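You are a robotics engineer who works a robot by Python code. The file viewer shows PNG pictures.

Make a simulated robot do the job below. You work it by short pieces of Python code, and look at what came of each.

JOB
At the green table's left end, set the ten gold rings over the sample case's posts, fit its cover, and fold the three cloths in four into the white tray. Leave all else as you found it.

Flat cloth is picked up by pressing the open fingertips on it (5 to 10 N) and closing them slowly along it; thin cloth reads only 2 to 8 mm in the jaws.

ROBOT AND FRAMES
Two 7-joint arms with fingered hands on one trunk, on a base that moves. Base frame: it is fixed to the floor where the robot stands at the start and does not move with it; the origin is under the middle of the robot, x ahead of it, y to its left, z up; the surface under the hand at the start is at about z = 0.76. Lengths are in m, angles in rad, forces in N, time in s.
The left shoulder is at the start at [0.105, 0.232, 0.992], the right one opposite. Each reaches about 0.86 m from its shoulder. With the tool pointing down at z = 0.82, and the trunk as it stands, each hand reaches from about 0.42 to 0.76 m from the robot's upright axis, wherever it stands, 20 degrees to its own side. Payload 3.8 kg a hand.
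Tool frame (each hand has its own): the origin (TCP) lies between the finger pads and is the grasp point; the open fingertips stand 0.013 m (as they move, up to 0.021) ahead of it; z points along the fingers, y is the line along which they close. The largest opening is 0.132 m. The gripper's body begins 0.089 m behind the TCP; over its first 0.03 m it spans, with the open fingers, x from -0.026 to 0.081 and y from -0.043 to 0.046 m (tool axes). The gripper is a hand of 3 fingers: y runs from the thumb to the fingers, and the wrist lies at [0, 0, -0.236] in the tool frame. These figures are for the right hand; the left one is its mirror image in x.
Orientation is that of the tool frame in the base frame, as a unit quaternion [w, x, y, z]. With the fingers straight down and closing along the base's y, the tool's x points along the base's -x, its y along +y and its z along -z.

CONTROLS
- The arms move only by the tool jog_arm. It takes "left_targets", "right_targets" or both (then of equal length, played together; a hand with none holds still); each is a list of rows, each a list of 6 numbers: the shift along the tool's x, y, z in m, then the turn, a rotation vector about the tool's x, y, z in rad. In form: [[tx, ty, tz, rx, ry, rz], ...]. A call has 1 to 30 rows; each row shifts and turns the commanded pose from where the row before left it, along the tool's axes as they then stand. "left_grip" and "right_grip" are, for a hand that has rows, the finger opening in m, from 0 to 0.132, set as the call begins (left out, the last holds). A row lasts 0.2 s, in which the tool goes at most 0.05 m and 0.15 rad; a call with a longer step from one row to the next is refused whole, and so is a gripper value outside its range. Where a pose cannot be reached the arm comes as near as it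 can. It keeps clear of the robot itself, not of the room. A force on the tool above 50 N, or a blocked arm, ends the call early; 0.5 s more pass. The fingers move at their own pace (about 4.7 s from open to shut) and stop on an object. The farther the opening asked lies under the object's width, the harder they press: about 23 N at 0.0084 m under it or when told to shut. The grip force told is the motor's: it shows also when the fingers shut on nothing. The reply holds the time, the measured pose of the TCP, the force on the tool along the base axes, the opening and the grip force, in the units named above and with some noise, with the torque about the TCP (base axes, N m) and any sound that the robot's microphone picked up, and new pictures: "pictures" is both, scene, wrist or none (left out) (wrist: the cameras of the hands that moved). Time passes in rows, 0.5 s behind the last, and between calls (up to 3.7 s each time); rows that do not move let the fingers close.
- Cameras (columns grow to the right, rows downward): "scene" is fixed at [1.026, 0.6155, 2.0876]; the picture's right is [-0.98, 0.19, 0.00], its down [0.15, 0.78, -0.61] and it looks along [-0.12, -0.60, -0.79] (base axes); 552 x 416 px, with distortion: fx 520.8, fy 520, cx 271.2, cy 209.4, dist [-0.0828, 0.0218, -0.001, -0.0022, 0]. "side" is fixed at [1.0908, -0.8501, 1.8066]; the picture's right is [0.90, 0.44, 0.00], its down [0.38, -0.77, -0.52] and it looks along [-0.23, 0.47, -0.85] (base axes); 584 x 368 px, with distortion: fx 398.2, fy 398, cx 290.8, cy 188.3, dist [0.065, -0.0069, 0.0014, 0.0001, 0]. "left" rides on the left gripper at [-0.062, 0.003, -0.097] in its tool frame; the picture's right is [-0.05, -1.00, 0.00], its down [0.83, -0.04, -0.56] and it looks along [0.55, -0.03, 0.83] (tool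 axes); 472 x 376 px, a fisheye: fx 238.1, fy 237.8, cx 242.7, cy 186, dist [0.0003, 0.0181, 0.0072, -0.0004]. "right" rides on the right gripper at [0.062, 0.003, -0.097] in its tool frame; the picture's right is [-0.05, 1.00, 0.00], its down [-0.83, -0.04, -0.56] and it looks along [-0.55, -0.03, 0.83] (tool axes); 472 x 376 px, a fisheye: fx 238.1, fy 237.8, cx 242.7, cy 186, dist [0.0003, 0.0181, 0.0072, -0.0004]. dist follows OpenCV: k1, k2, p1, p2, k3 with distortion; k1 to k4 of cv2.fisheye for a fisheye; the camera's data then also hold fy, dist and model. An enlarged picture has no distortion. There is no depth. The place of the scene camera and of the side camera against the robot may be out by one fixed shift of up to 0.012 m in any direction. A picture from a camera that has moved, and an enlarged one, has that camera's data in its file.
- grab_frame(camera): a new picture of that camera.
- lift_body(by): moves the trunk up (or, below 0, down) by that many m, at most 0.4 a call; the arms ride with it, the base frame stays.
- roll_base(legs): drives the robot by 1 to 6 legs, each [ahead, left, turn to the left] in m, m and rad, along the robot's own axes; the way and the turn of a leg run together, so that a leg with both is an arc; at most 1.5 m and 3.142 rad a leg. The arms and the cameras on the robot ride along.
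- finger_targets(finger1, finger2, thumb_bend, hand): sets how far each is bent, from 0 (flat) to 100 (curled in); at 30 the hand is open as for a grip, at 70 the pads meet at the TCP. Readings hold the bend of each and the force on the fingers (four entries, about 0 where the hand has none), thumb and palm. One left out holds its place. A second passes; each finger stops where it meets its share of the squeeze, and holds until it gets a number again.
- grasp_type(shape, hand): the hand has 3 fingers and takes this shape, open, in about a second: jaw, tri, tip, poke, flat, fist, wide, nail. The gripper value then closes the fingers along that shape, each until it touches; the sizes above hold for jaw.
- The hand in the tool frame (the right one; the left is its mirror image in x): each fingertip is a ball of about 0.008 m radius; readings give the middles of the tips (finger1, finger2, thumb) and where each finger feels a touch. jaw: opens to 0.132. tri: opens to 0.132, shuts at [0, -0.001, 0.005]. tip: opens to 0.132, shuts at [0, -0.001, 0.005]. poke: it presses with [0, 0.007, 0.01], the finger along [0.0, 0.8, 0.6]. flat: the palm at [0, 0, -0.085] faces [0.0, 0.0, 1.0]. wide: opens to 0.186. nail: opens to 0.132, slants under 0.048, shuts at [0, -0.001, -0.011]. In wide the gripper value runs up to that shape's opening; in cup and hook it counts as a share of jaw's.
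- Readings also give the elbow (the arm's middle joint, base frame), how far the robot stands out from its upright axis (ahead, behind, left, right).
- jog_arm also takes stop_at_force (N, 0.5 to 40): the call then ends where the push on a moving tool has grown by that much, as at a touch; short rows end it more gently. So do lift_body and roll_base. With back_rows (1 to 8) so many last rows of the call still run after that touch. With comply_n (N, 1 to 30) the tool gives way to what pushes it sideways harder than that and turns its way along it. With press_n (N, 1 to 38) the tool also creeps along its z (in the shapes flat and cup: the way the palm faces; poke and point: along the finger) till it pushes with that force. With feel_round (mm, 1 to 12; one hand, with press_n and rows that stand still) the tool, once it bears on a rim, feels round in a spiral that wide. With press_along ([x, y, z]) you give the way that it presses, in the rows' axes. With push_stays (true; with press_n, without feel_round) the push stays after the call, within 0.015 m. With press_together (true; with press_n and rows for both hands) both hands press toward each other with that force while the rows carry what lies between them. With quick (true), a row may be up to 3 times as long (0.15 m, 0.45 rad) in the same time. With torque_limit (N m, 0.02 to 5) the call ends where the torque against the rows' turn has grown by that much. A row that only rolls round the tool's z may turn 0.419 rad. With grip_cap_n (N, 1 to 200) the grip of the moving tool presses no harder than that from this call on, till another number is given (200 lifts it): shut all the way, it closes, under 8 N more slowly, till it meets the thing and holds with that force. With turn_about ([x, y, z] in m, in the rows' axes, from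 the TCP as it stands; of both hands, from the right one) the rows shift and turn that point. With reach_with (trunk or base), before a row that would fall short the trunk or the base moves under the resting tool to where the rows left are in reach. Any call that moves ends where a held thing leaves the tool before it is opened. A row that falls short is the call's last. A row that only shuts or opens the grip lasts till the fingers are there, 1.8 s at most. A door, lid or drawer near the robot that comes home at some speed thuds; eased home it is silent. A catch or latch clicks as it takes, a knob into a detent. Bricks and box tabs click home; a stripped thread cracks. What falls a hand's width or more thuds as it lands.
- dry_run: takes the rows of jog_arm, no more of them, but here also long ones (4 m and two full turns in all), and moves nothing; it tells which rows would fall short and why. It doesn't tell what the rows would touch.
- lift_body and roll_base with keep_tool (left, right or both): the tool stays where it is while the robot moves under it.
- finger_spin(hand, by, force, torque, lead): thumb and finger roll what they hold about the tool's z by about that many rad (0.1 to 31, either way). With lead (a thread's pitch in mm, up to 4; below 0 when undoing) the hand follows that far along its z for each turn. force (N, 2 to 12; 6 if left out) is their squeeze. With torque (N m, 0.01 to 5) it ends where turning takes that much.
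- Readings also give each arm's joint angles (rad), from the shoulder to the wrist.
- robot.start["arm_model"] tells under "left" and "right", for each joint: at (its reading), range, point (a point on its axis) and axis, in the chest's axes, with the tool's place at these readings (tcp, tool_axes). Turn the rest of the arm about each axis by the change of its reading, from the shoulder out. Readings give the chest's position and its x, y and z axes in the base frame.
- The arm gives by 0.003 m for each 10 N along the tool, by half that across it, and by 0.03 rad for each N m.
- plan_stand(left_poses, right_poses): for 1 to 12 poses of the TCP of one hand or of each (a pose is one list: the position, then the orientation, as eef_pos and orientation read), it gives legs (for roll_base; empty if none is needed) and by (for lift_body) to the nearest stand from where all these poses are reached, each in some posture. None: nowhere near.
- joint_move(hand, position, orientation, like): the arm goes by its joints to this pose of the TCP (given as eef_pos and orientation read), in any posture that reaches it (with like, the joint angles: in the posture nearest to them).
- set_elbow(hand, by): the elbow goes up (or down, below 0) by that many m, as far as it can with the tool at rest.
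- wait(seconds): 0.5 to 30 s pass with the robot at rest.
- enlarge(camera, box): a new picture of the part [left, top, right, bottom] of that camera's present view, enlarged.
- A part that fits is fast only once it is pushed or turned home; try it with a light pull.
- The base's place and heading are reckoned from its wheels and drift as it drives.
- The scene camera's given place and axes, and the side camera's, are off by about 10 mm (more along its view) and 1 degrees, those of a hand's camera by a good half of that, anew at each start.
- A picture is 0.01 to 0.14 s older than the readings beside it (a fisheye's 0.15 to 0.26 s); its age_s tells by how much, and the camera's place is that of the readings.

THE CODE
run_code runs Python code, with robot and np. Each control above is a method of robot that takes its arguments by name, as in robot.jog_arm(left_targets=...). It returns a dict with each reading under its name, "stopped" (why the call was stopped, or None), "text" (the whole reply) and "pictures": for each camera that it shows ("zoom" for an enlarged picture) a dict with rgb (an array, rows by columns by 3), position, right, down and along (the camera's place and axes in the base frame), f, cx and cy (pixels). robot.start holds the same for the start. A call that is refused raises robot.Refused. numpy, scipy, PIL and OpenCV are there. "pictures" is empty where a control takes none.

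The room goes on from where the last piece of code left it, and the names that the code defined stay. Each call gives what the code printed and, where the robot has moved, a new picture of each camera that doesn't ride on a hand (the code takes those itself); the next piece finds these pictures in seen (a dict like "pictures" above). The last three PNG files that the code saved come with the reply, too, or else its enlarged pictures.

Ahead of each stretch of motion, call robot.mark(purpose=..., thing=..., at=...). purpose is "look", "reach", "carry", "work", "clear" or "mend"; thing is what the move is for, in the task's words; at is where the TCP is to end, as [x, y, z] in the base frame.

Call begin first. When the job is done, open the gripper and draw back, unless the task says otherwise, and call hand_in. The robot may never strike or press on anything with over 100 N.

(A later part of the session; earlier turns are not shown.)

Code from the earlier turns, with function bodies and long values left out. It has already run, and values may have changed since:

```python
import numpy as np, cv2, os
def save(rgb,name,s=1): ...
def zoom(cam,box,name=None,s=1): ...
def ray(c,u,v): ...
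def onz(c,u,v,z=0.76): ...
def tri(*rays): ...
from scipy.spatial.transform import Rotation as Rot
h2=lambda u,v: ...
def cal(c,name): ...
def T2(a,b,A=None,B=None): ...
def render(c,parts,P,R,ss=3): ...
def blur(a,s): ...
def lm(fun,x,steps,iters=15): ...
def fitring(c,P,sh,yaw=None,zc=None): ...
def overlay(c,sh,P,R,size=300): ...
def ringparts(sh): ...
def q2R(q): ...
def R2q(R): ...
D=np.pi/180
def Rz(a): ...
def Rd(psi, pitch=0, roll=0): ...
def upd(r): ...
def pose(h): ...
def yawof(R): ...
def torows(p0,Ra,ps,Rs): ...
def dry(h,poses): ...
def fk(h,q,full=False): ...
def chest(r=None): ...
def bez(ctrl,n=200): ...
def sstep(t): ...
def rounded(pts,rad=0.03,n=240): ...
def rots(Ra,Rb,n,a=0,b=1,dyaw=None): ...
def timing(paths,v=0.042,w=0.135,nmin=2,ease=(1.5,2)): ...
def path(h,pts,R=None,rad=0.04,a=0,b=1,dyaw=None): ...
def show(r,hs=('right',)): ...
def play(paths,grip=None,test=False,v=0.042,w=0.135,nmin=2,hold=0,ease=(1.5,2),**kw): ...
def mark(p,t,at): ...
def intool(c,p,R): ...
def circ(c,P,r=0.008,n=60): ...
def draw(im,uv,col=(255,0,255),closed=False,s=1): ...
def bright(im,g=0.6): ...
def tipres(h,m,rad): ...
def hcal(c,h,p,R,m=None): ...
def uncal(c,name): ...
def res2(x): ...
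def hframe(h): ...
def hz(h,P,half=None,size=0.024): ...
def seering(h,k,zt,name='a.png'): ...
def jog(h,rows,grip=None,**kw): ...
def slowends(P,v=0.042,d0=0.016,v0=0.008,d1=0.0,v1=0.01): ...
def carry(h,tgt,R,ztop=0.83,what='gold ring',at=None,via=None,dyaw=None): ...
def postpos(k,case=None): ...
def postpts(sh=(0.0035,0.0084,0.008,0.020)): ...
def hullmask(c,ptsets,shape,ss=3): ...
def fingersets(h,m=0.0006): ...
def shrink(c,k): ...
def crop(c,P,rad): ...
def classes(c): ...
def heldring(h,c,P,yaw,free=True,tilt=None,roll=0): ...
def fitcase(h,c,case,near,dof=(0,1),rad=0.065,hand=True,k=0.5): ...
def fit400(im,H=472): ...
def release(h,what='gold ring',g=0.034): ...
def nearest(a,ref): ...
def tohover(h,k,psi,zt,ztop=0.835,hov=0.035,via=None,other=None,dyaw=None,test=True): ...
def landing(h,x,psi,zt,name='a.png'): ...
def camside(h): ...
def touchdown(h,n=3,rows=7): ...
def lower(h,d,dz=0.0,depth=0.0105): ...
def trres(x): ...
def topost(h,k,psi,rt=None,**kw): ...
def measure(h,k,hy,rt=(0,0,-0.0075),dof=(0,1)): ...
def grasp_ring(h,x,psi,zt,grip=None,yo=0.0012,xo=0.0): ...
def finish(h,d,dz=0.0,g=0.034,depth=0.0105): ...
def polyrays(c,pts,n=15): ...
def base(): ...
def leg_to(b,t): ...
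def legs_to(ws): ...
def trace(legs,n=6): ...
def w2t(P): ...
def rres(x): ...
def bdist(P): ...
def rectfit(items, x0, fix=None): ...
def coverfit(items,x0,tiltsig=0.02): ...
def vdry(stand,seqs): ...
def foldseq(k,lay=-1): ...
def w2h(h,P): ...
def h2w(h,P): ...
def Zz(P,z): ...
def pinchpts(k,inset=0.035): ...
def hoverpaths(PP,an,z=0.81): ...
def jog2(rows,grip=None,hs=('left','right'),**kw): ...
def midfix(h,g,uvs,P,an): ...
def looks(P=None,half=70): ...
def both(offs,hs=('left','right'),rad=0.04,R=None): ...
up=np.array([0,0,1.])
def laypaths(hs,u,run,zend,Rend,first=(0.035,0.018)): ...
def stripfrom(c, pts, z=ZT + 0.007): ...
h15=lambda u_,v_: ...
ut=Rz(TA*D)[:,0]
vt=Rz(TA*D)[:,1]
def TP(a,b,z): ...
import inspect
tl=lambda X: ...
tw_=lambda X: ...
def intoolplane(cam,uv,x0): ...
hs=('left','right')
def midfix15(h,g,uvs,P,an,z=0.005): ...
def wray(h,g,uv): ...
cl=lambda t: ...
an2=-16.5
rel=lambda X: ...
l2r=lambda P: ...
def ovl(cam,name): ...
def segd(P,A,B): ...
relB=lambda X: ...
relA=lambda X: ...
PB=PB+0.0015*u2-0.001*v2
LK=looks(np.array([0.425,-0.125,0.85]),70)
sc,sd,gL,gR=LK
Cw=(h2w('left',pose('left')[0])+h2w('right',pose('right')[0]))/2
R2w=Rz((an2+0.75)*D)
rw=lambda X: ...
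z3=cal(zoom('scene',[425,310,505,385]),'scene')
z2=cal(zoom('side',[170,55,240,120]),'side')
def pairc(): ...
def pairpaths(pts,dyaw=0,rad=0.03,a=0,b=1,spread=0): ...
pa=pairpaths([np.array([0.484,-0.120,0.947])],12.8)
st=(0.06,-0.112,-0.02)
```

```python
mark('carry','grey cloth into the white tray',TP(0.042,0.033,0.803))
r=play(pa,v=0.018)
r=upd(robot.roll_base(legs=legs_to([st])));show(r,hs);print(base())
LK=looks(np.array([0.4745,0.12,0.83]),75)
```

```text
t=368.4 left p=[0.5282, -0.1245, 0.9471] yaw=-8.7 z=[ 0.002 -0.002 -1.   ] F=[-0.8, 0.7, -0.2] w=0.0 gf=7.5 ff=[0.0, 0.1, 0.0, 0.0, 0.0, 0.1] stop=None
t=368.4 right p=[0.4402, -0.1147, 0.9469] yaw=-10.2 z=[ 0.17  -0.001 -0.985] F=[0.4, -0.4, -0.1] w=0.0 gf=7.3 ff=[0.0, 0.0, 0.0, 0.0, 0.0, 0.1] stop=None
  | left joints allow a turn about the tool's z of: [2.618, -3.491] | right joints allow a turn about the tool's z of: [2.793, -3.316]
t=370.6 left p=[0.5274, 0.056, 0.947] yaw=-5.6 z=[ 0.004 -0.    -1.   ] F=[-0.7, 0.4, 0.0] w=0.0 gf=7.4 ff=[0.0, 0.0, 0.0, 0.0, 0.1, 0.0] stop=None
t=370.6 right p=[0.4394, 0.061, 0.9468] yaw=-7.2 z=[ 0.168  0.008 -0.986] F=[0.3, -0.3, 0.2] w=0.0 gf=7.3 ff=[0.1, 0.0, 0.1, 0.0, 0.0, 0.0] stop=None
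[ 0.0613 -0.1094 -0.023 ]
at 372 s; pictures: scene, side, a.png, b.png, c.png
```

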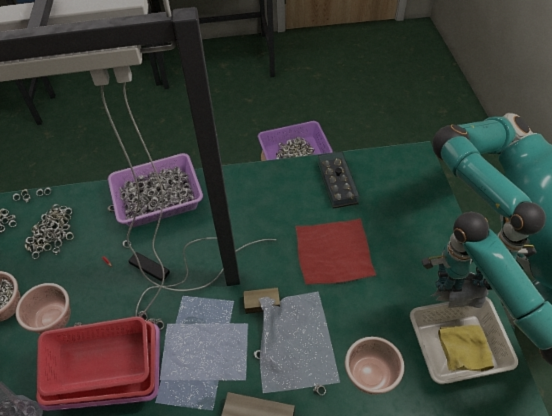

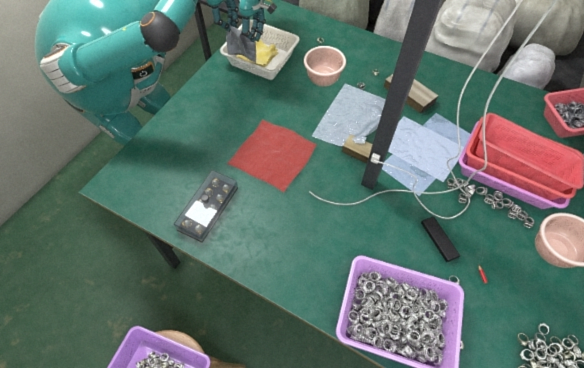

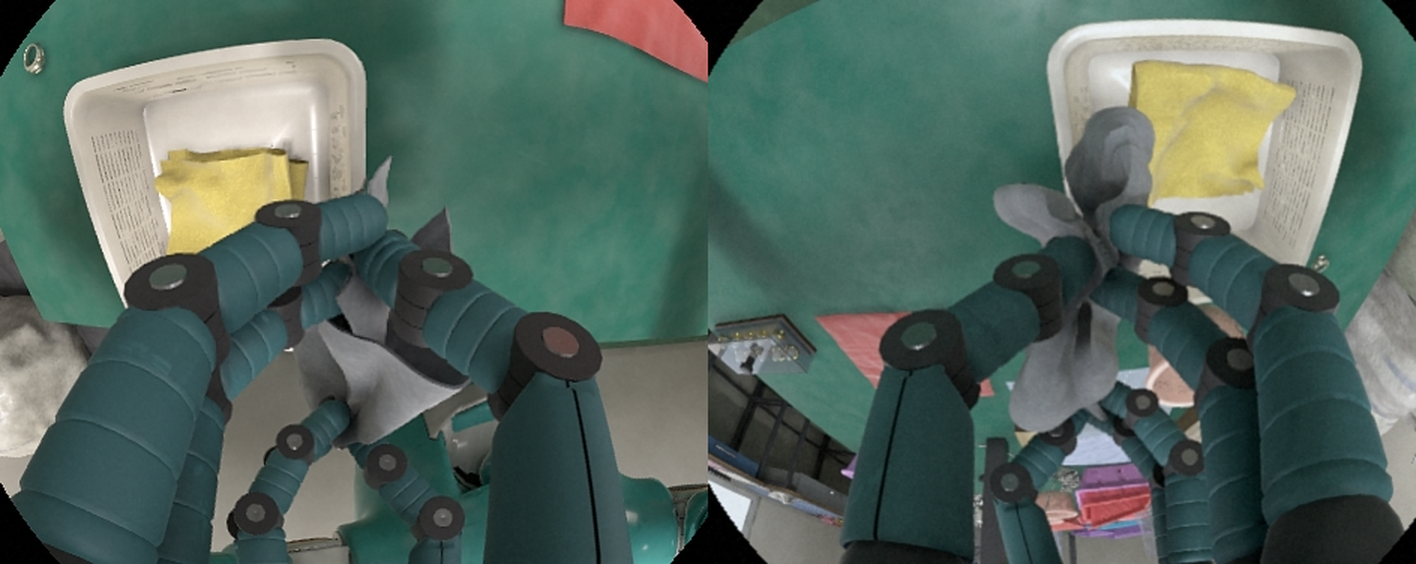

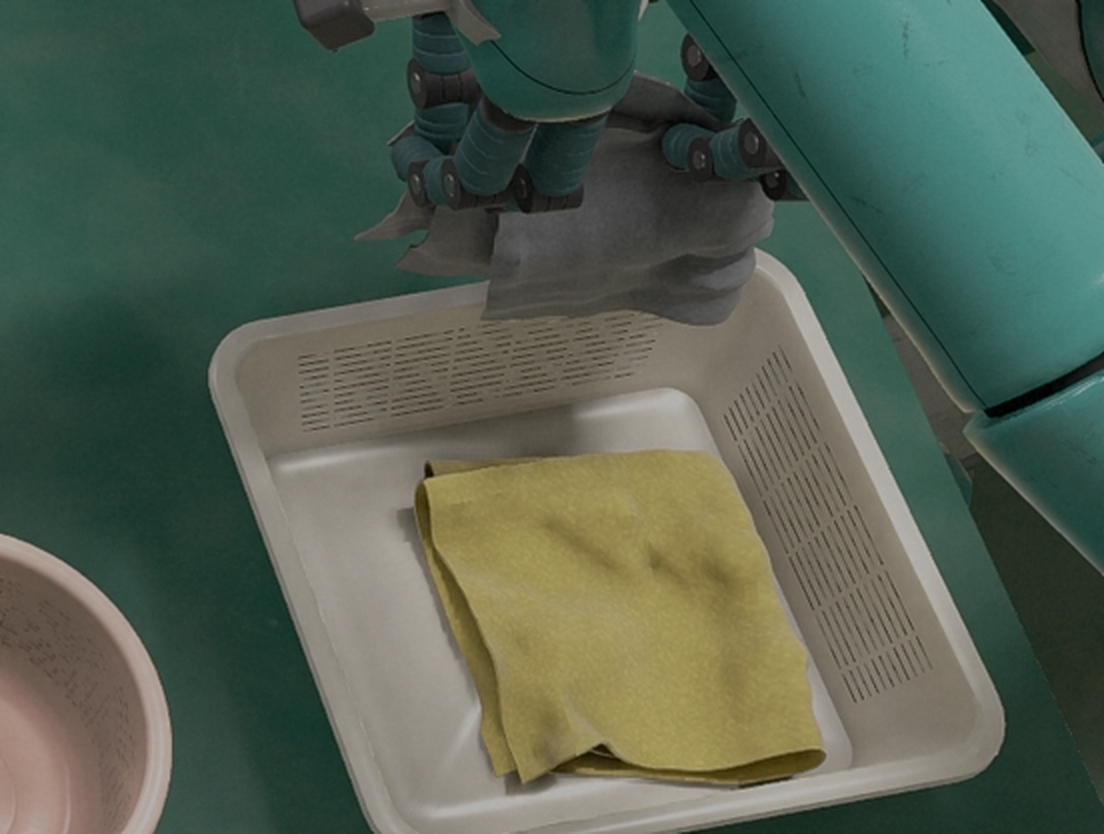

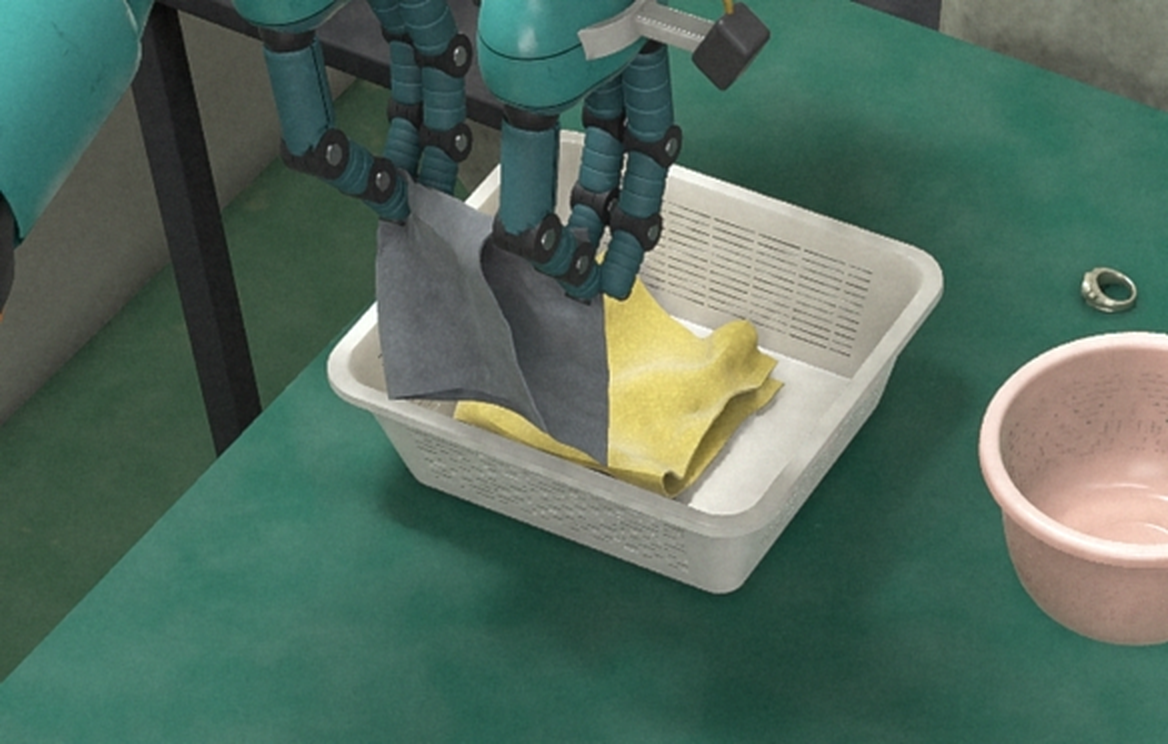

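```python
sc,sd,gL,gR=LK
for nm,uv in [('+x',(150,62)),('+x',(200,50)),('+x',(260,42)),('+x',(310,39)),('+y',(72,160)),('+y',(98,250)),('-y',(366,110)),('-y',(366,170))]:
    print('L',nm,tl(onz(gL,*h15(*uv),0.826)))
for nm,uv in [('-x',(1150,20)),('-x',(1220,21)),('-x',(1290,27)),('-y',(1052,120)),('-y',(1060,170)),('+y',(1350,140)),('+y',(1325,240))]:
    print('R',nm,tl(onz(gR,*h15(uv[0]-708,uv[1]),0.824)))
print(tl(pose('left')[0]),tl(pose('right')[0]))
for nm,A,B in [('inner th',(355,238),(607,466))]:
    X,e=T2(A,B,sc,sd);print(nm,tw_(X),e)
for nm,A,B in [('yellow crease top',(425,487),(668,474)),('yellow L4',(524,783),(777,362)),('yellow bump',(600,745),(742,322))]:
    X,e=T2(A,B,sc,sd);print(nm,tw_(X),e)
```

```text
L +x [0.1141 0.0253 0.826 ]
L +x [ 0.1151 -0.0093  0.826 ]
L +x [ 0.1146 -0.0459  0.826 ]
L +x [ 0.1138 -0.0741  0.826 ]
L +y [0.061  0.1082 0.826 ]
L +y [-0.0147  0.1112  0.826 ]
L -y [ 0.0717 -0.1046  0.826 ]
L -y [ 0.0351 -0.1046  0.826 ]
R -x [-0.1085 -0.0463  0.824 ]
R -x [-0.1081 -0.0057  0.824 ]
R -x [-0.1077  0.041   0.824 ]
R -y [-0.055  -0.1068  0.824 ]
R -y [-0.0211 -0.1069  0.824 ]
R +y [-0.0325  0.1094  0.824 ]
R +y [0.0642 0.1176 0.824 ]
[ 0.0425 -0.1     0.947 ] [-0.0456 -0.099   0.9468]
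inner th [ 0.0544 -0.1187  0.854 ] [0.00020563782464881245, 0.00020563782464896613]
yellow crease top [ 0.0389 -0.0457  0.7853] [0.000567659158814394, 0.0005676591588143909]
yellow L4 [0.0381 0.0632 0.7681] [7.581925137930112e-05, 7.581925137905586e-05]
yellow bump [0.0171 0.0616 0.7873] [0.0032784996535915787, 0.003278499653591501]
at 372 s; pictures: none, as the robot has not moved
```

```python
xc=-0.0025
full=pairpaths([TP(xc,-0.056,0.935),TP(xc,-0.054,0.896),TP(xc,-0.064,0.880),TP(xc,-0.028,0.867),TP(xc,0.022,0.818),TP(xc,0.036,0.809)],rad=0.012)
if play(full,test=True,v=0.014):
    r=play(pairpaths([TP(xc,-0.056,0.938),TP(xc,-0.054,0.896),TP(xc,-0.063,0.882)],rad=0.02),v=0.016)
    LK=looks(np.array([0.4745,0.14,0.80]),60)
```

```text
18 rows: every row is in reach
t=374.2 left p=[0.5277, 0.0931, 0.8815] yaw=-5.6 z=[ 0.002 -0.002 -1.   ] F=[-0.5, 0.2, 0.0] w=0.0 gf=7.6 ff=[0.0, 0.0, 0.1, 0.0, 0.0, 0.1] stop=None
t=374.2 right p=[0.4403, 0.0985, 0.8819] yaw=-7.2 z=[ 0.17   0.008 -0.985] F=[0.3, -0.5, 0.3] w=0.0 gf=7.3 ff=[0.0, 0.0, 0.0, 0.1, 0.1, 0.1] stop=None
  | left joints allow a turn about the tool's z of: [2.443, -3.491] | right joints allow a turn about the tool's z of: [2.793, -3.316]
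at 374 s; pictures: scene, side, a.png, b.png, c.png
```

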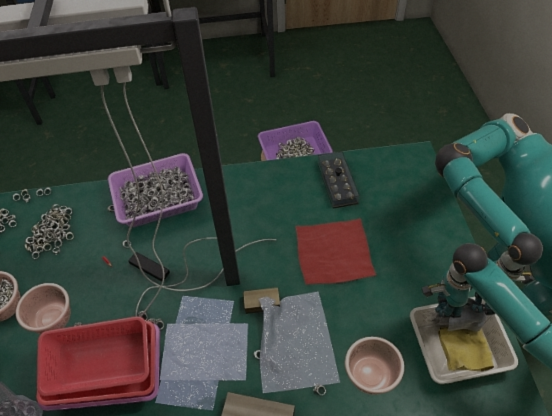

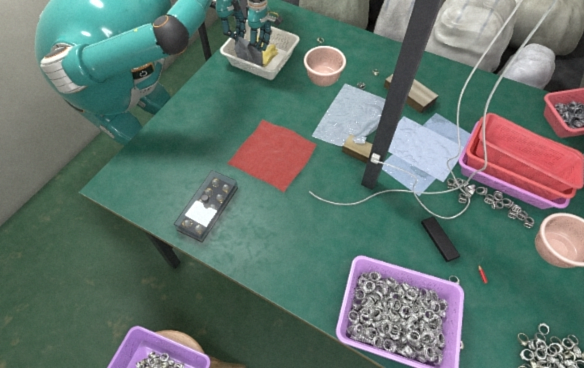

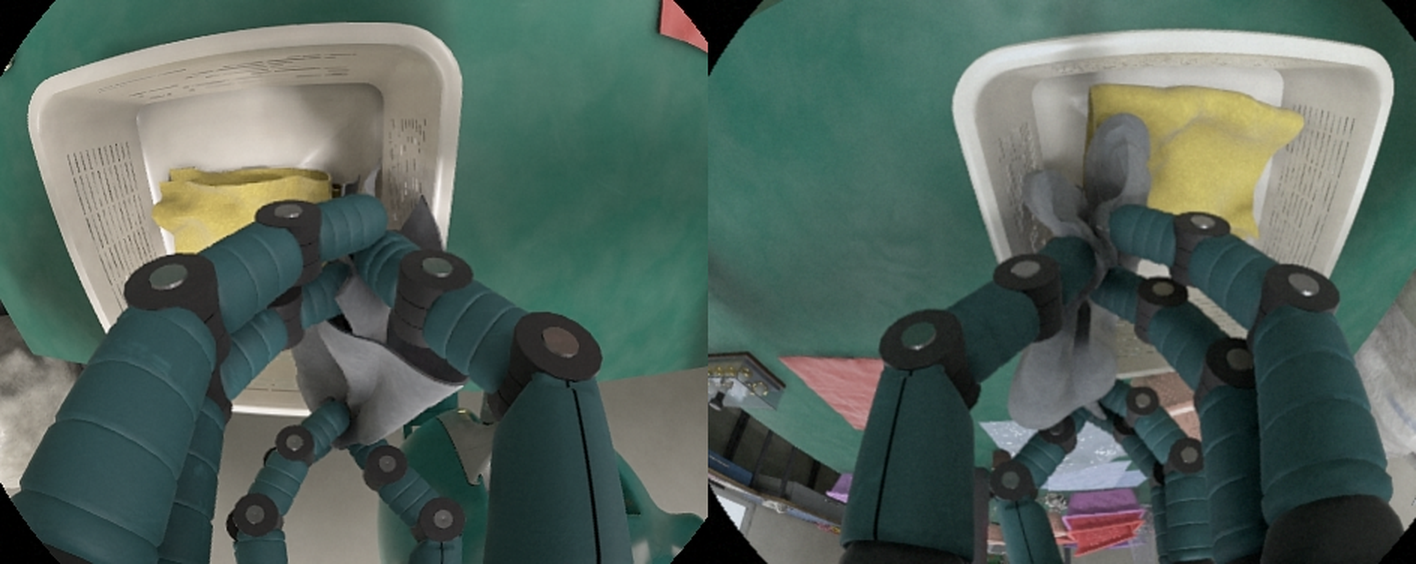

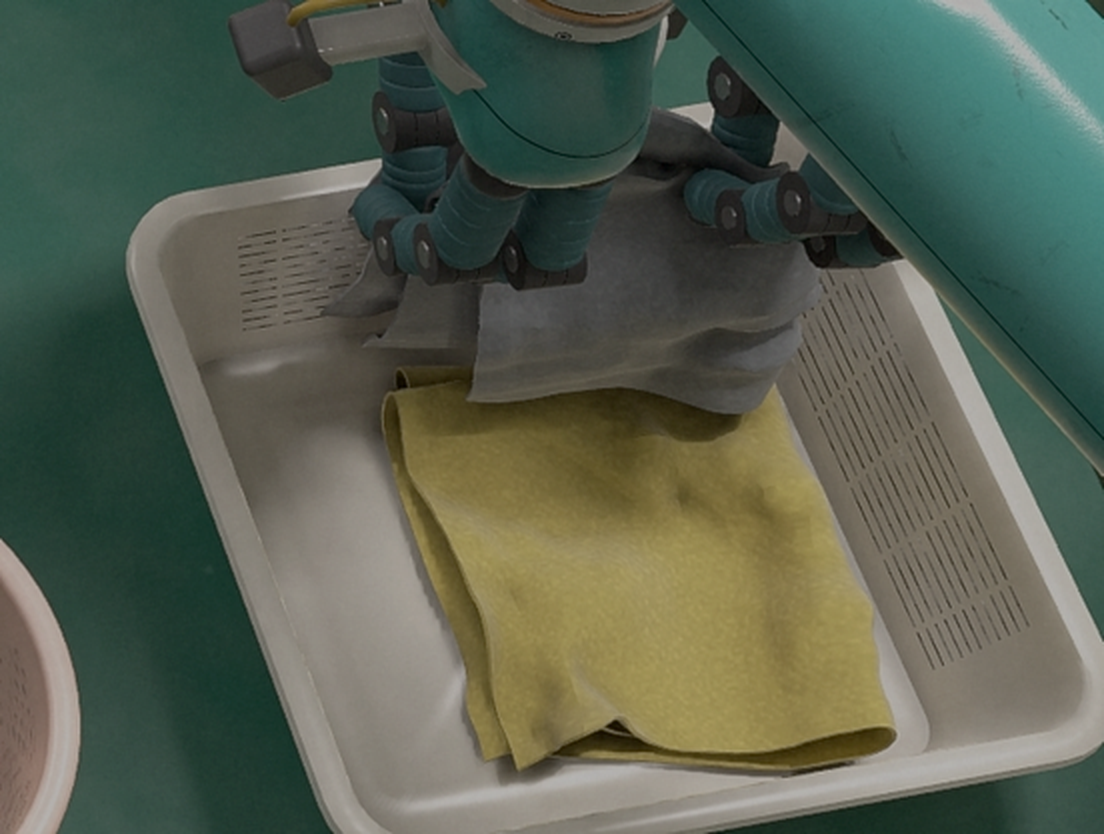

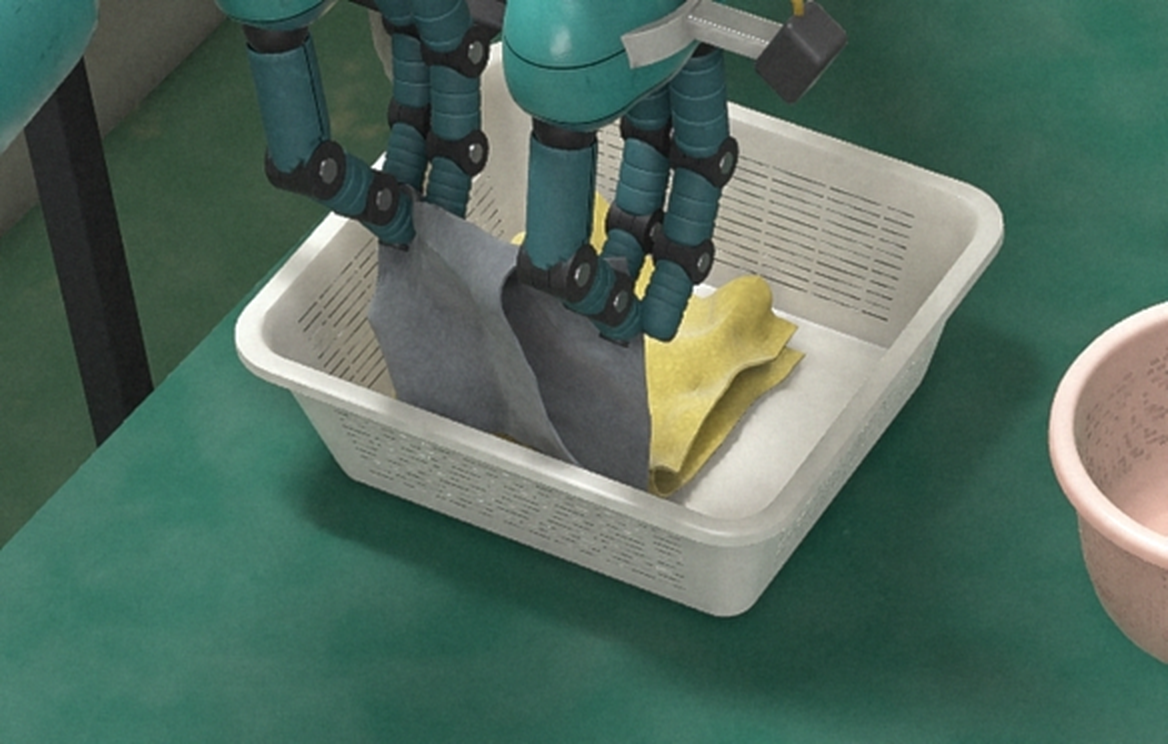

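```python
mark('work','grey cloth: lay it on the yellow one',TP(0.042,0.032,0.809))
r=play(pairpaths([TP(xc,-0.052,0.873),TP(xc,-0.024,0.860),TP(xc,0.018,0.819),TP(xc,0.032,0.809)],rad=0.015),v=0.012)
LK=looks(np.array([0.4745,0.16,0.80]),60)
```

```text
t=377.2 left p=[0.5322, 0.1879, 0.8092] yaw=-5.6 z=[ 0.004  0.004 -1.   ] F=[-0.8, 0.4, -0.1] w=0.0 gf=8.0 ff=[0.0, 0.0, 0.0, 0.1, 0.1, 0.0] stop=None
t=377.2 right p=[0.4445, 0.1924, 0.8086] yaw=-7.1 z=[ 0.174  0.007 -0.985] F=[0.5, -0.2, 0.4] w=0.0 gf=7.6 ff=[0.0, 0.1, 0.1, 0.1, 0.1, 0.0] stop=None
  | left joints allow a turn about the tool's z of: [2.094, -3.665] | right joints allow a turn about the tool's z of: [2.793, -3.142]
at 377 s; pictures: scene, side, a.png, b.png, c.png
```

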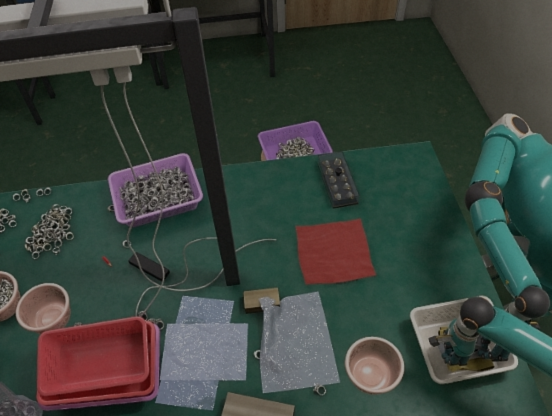

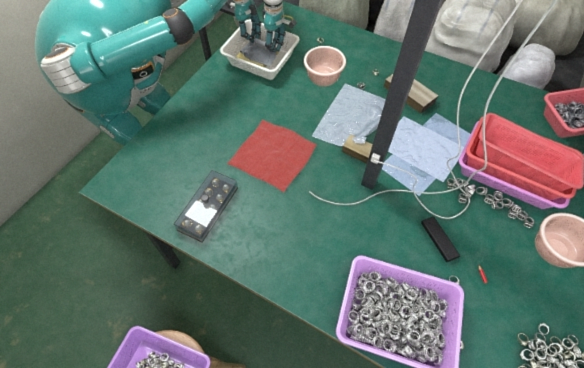

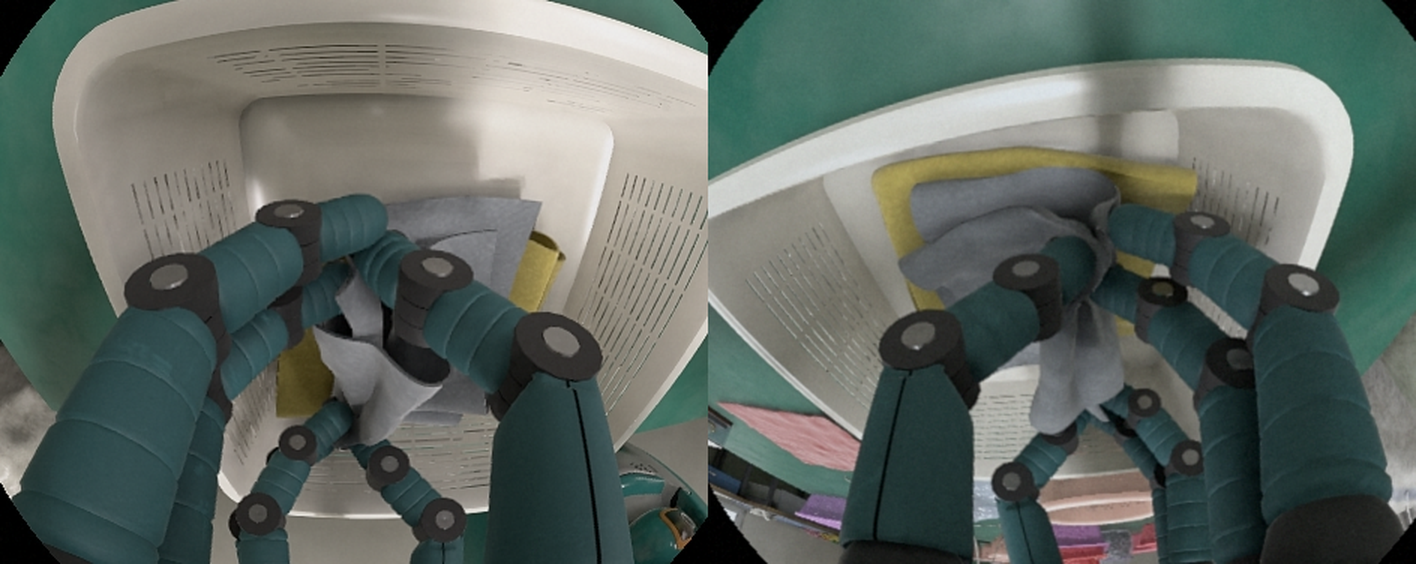

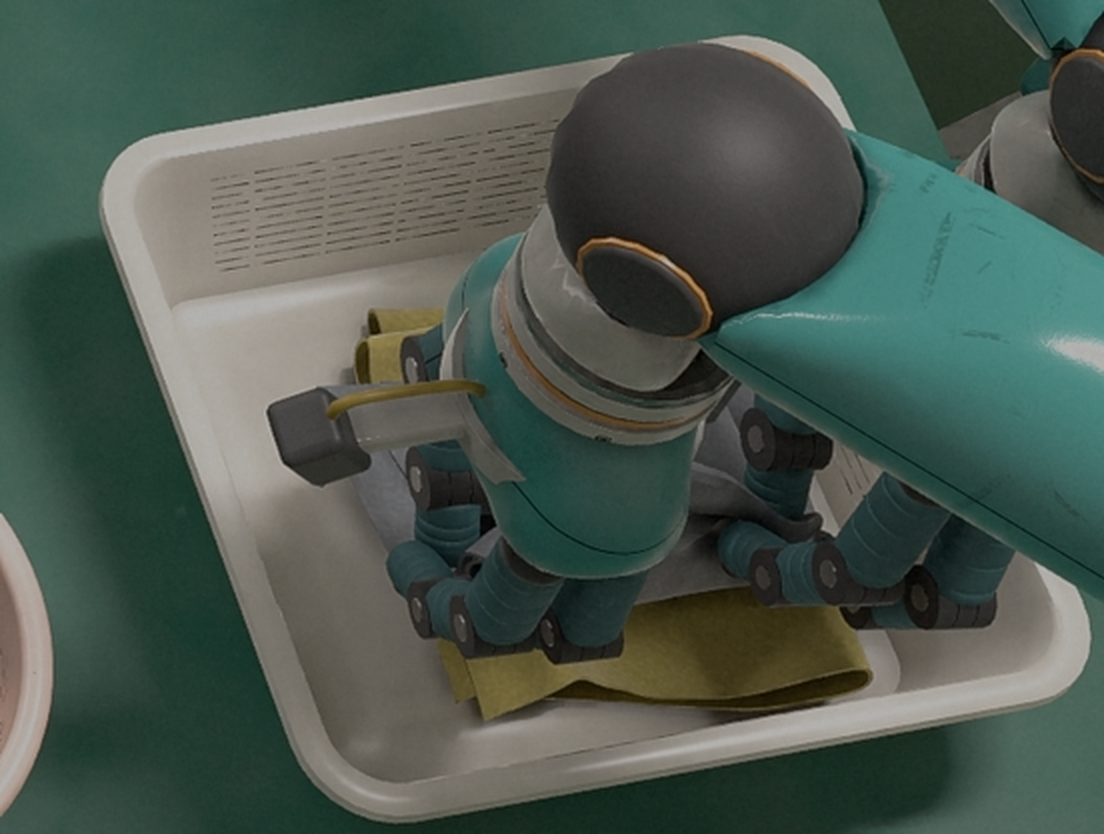

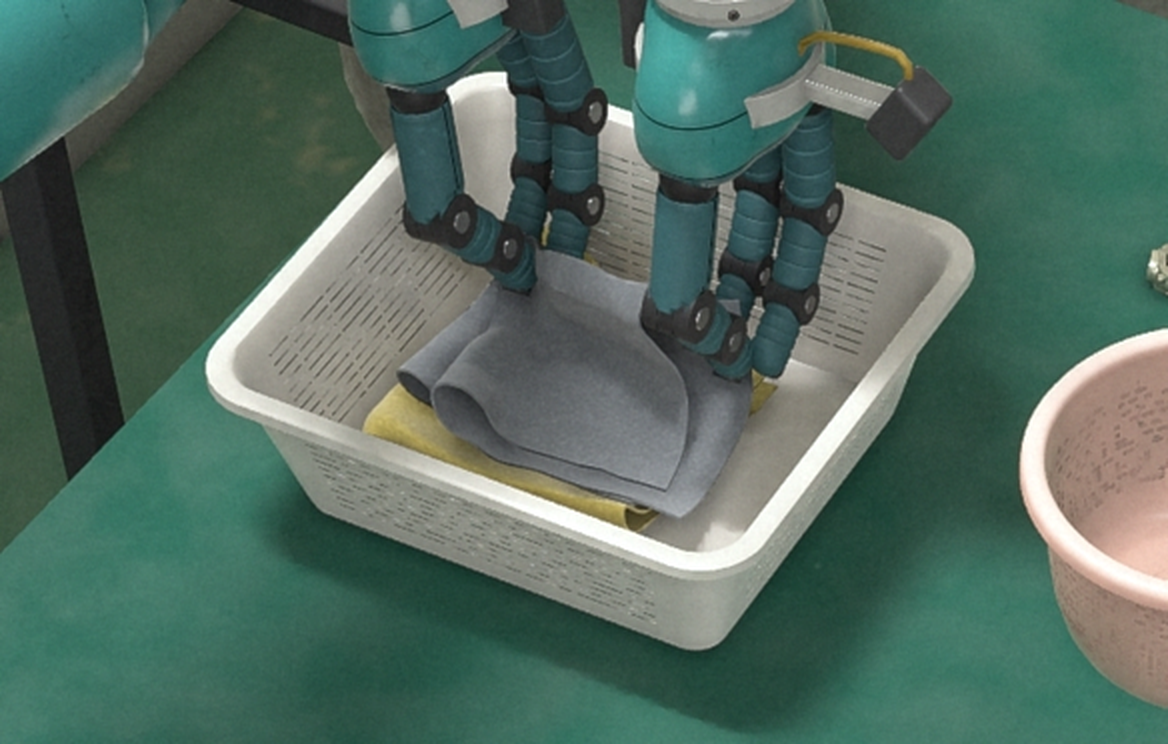

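```python
mark('clear','grey cloth',pose('left')[0]+0.07*up)
r=play({h:path(h,[pose(h)[0]+0.008*vt+0.004*up]) for h in hs},grip={h:0.03 for h in hs},v=0.002,nmin=5,grip_cap_n=200)
LK=looks(np.array([0.4745,0.16,0.80]),60)
```

```text
t=379.4 left p=[0.5325, 0.1952, 0.8126] yaw=-5.7 z=[ 0.004  0.002 -1.   ] F=[-0.6, 0.3, 0.1] w=0.0286 gf=0.1 ff=[0.1, 0.0, 0.0, 0.0, 0.1, 0.0] stop=None
t=379.4 right p=[0.4445, 0.2002, 0.8123] yaw=-7.1 z=[ 0.174  0.007 -0.985] F=[0.7, -0.5, 0.2] w=0.0297 gf=0.1 ff=[0.0, 0.0, 0.1, 0.0, 0.0, 0.0] stop=None
  | left joints allow a turn about the tool's z of: [2.094, -3.665] | right joints allow a turn about the tool's z of: [2.967, -2.967]
at 379 s; pictures: scene, side, a.png, b.png, c.png
```

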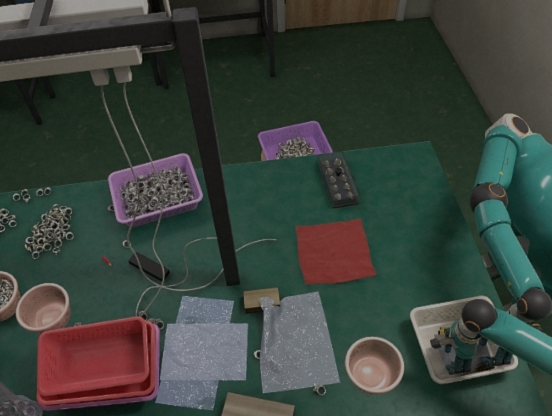

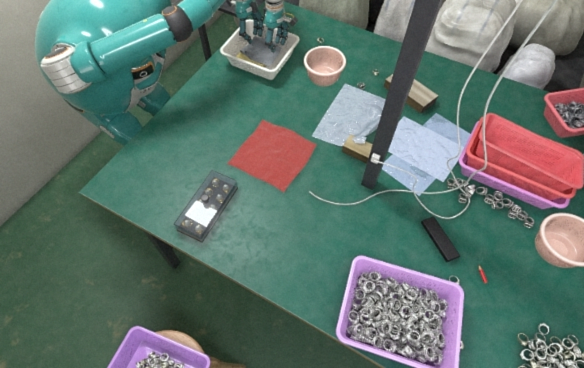

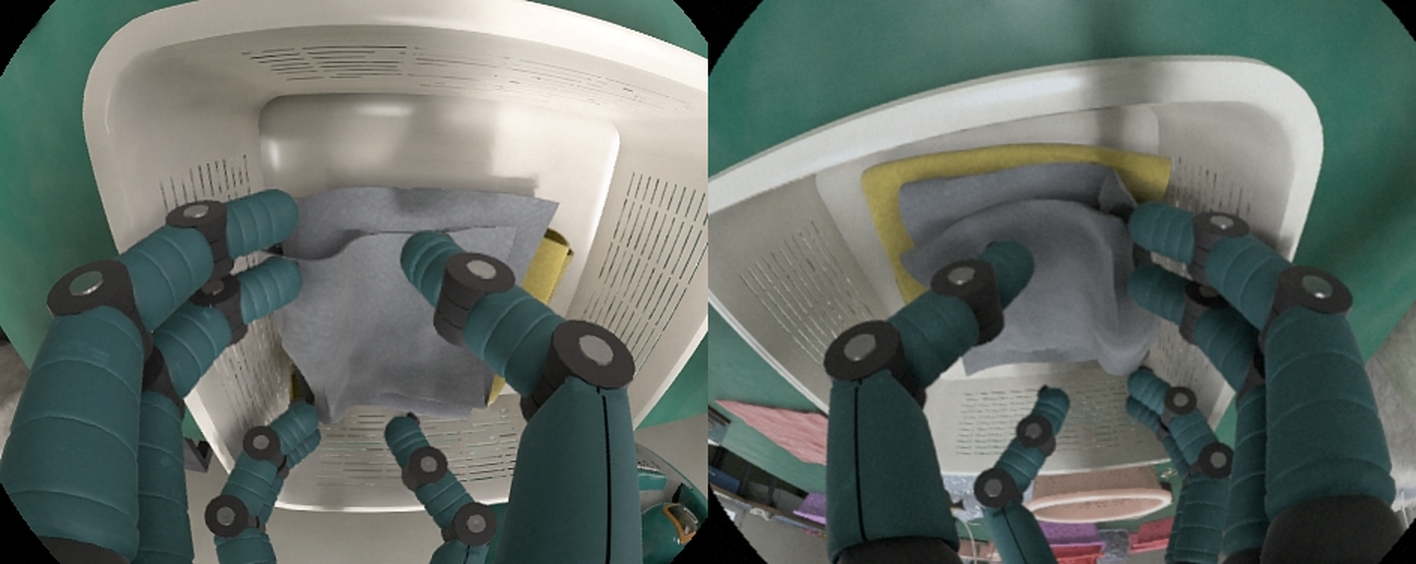

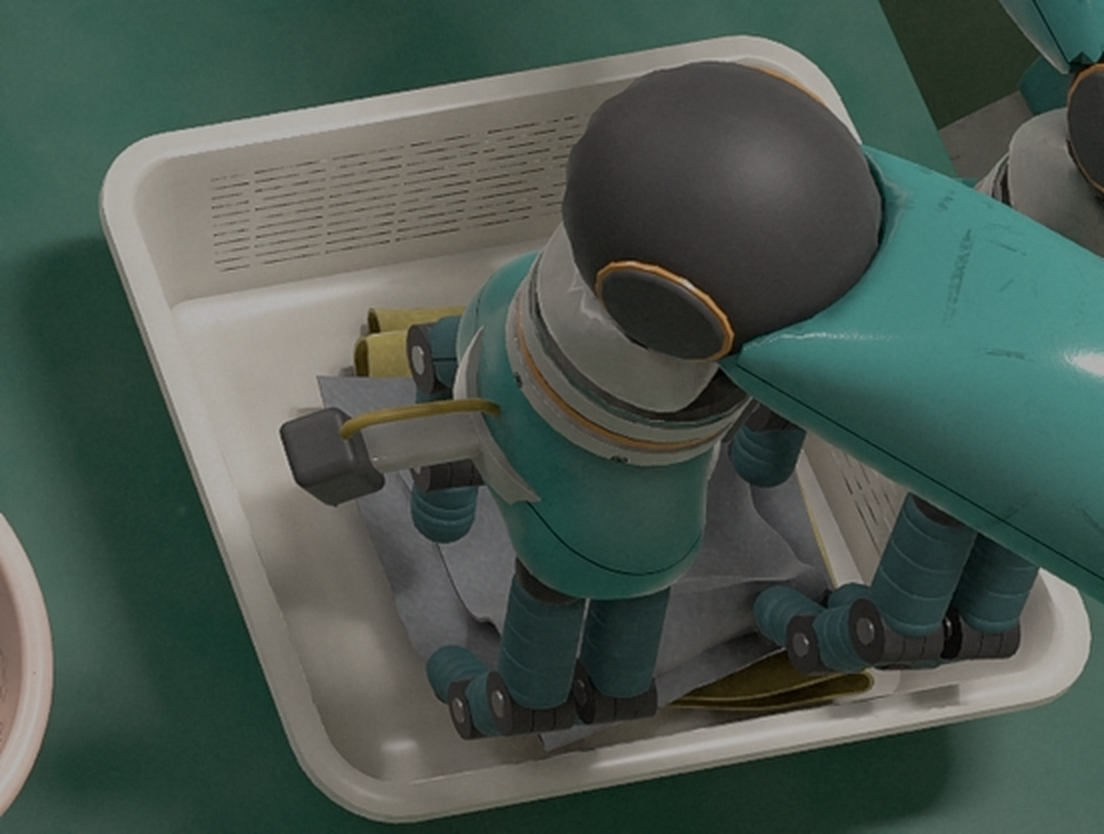

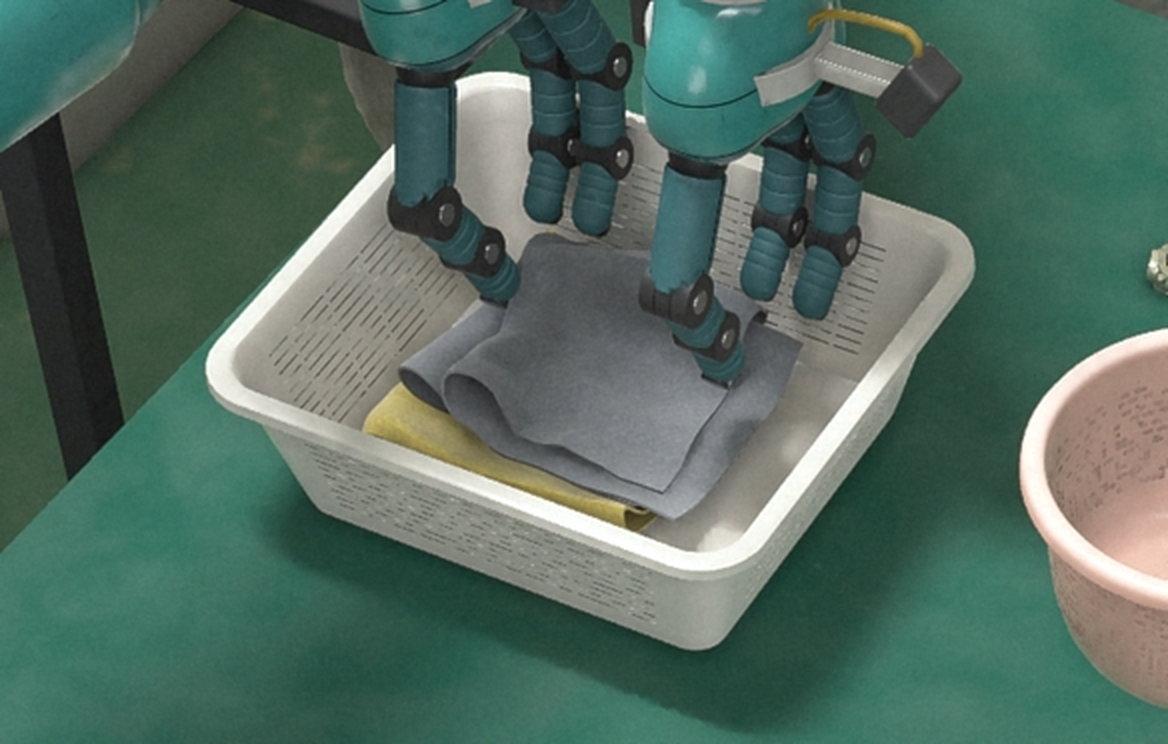

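```python
r=play({'left':path('left',[pose('left')[0]+0.04*up,pose('left')[0]+0.07*up-0.035*vt+0.01*ut],rad=0.025),'right':path('right',[pose('right')[0]+0.04*up,pose('right')[0]+0.07*up-0.05*vt-0.005*ut],rad=0.025)},v=0.03)
LK=looks(np.array([0.4745,0.16,0.80]),55)
```

```text
t=380.8 left p=[0.5416, 0.1599, 0.8837] yaw=-5.7 z=[ 0.004 -0.004 -1.   ] F=[-0.4, 0.4, -0.2] w=0.0286 gf=0.1 ff=[0.0, 0.1, 0.1, 0.0, 0.0, 0.0] stop=None
t=380.8 right p=[0.438, 0.1503, 0.8837] yaw=-7.0 z=[ 0.172  0.008 -0.985] F=[0.3, -0.3, 0.0] w=0.0297 gf=0.1 ff=[0.1, 0.0, 0.0, 0.0, 0.0, 0.0] stop=None
  | left joints allow a turn about the tool's z of: [2.269, -3.665] | right joints allow a turn about the tool's z of: [2.793, -3.142]
at 381 s; pictures: scene, side, a.png, b.png, c.png
```

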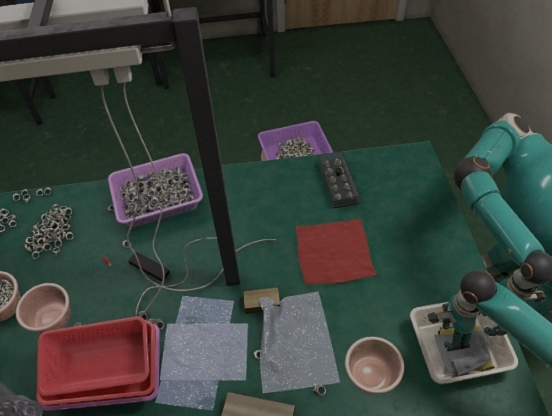

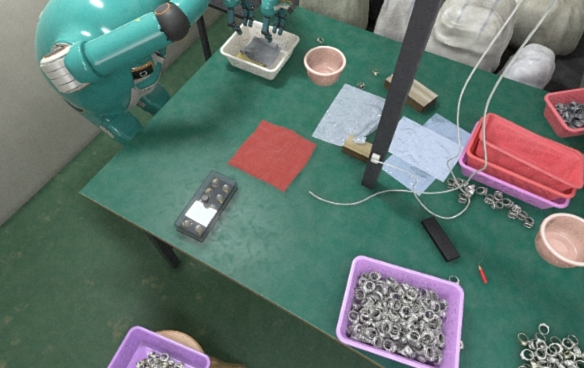

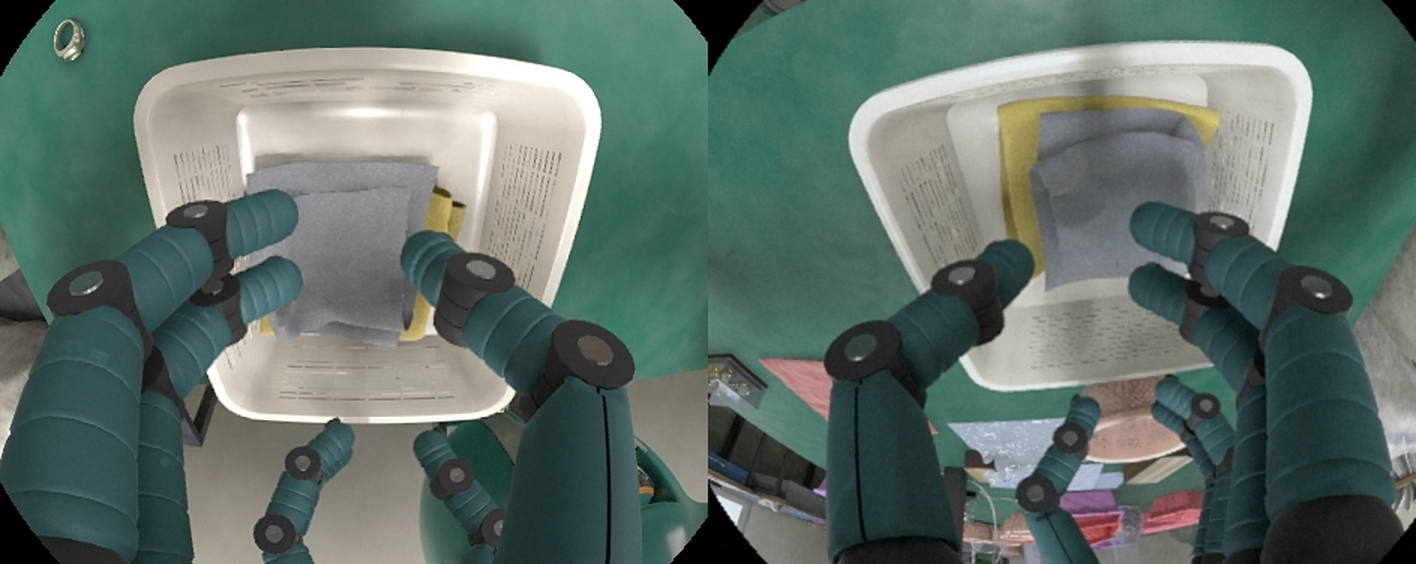

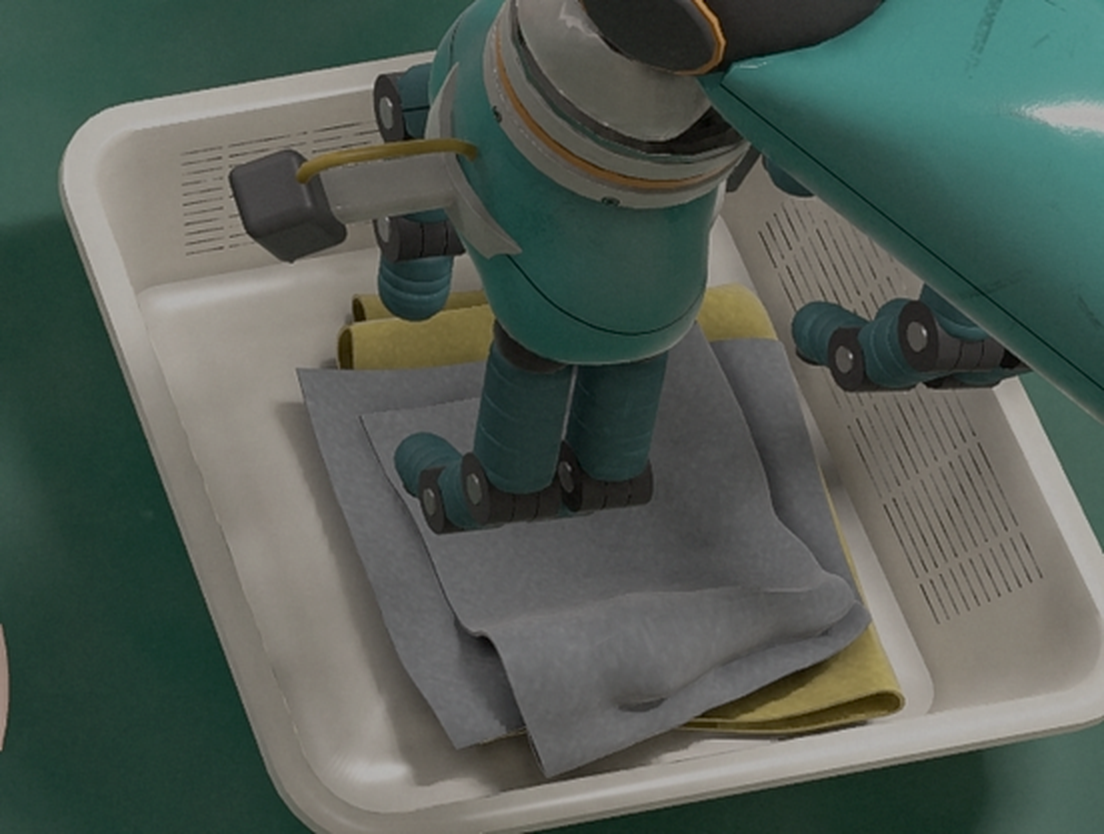

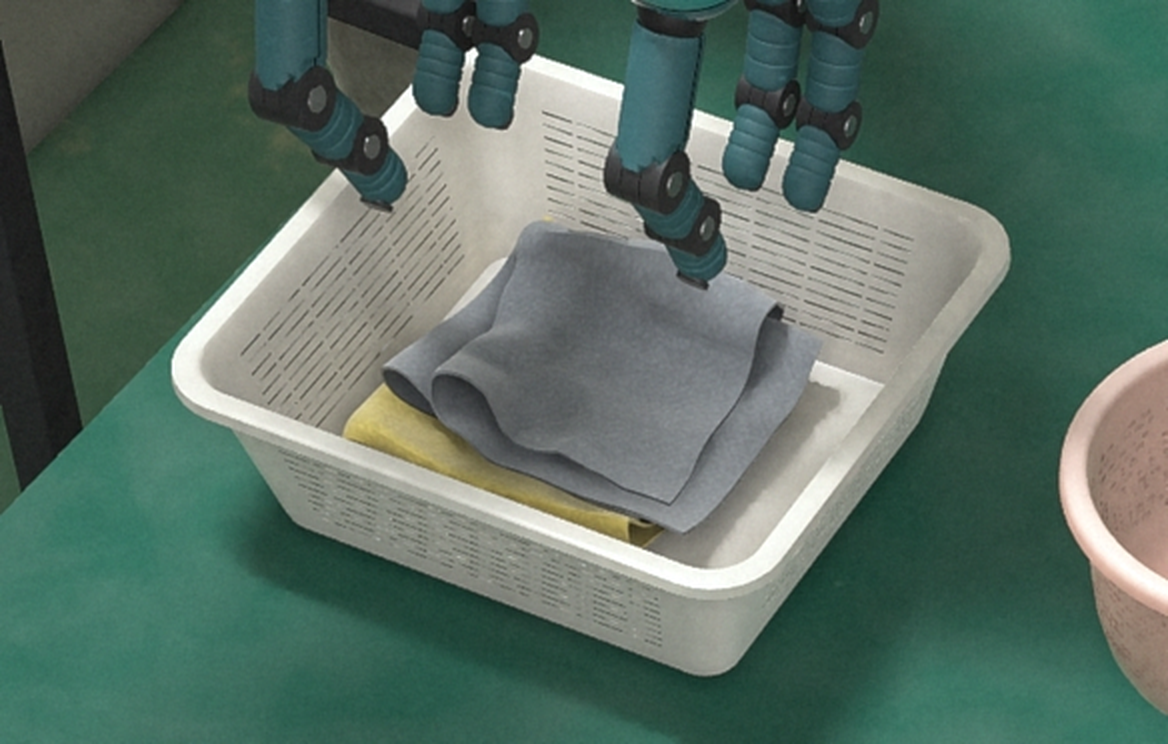

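```python
sc,sd,gL,gR=LK
for nm,A,B in [('L3',(297,367),(686,533)),('L4',(359,414),(672,503)),('inner fold end',(458,749),(819,334)),('closed corner',(850,595),(527,226)),('bot crease',(778,340),(384,372)),('top crease',(695,322),(434,378))]:
    X,e=T2(A,B,sc,sd);print(nm,tw_(X),np.round(e,4))
z=hz('left',TP(0.04,-0.02,0.78),45);save(bright(z['rgb'],1.0),'a.png',2)
z2=cal(zoom('side',[236,42,282,74]),'side');save(bright(z2['rgb'],0.8),'c.png',2)
z=hz('right',TP(0.0,-0.02,0.785),60);save(bright(z['rgb'],0.8),'b.png',2)
```

```text
L3 [ 0.0556 -0.0404  0.7792] [0.0005 0.0005]
L4 [ 0.042  -0.0257  0.7751] [0.0003 0.0003]
inner fold end [0.0506 0.0693 0.7794] [0.0011 0.0011]
closed corner [-0.0594  0.0536  0.7966] [0.0006 0.0006]
bot crease [-0.0756 -0.0225  0.7835] [0.0004 0.0004]
top crease [-0.0507 -0.0276  0.7943] [0.0003 0.0003]
at 381 s; pictures: a.png, c.png, b.png
```

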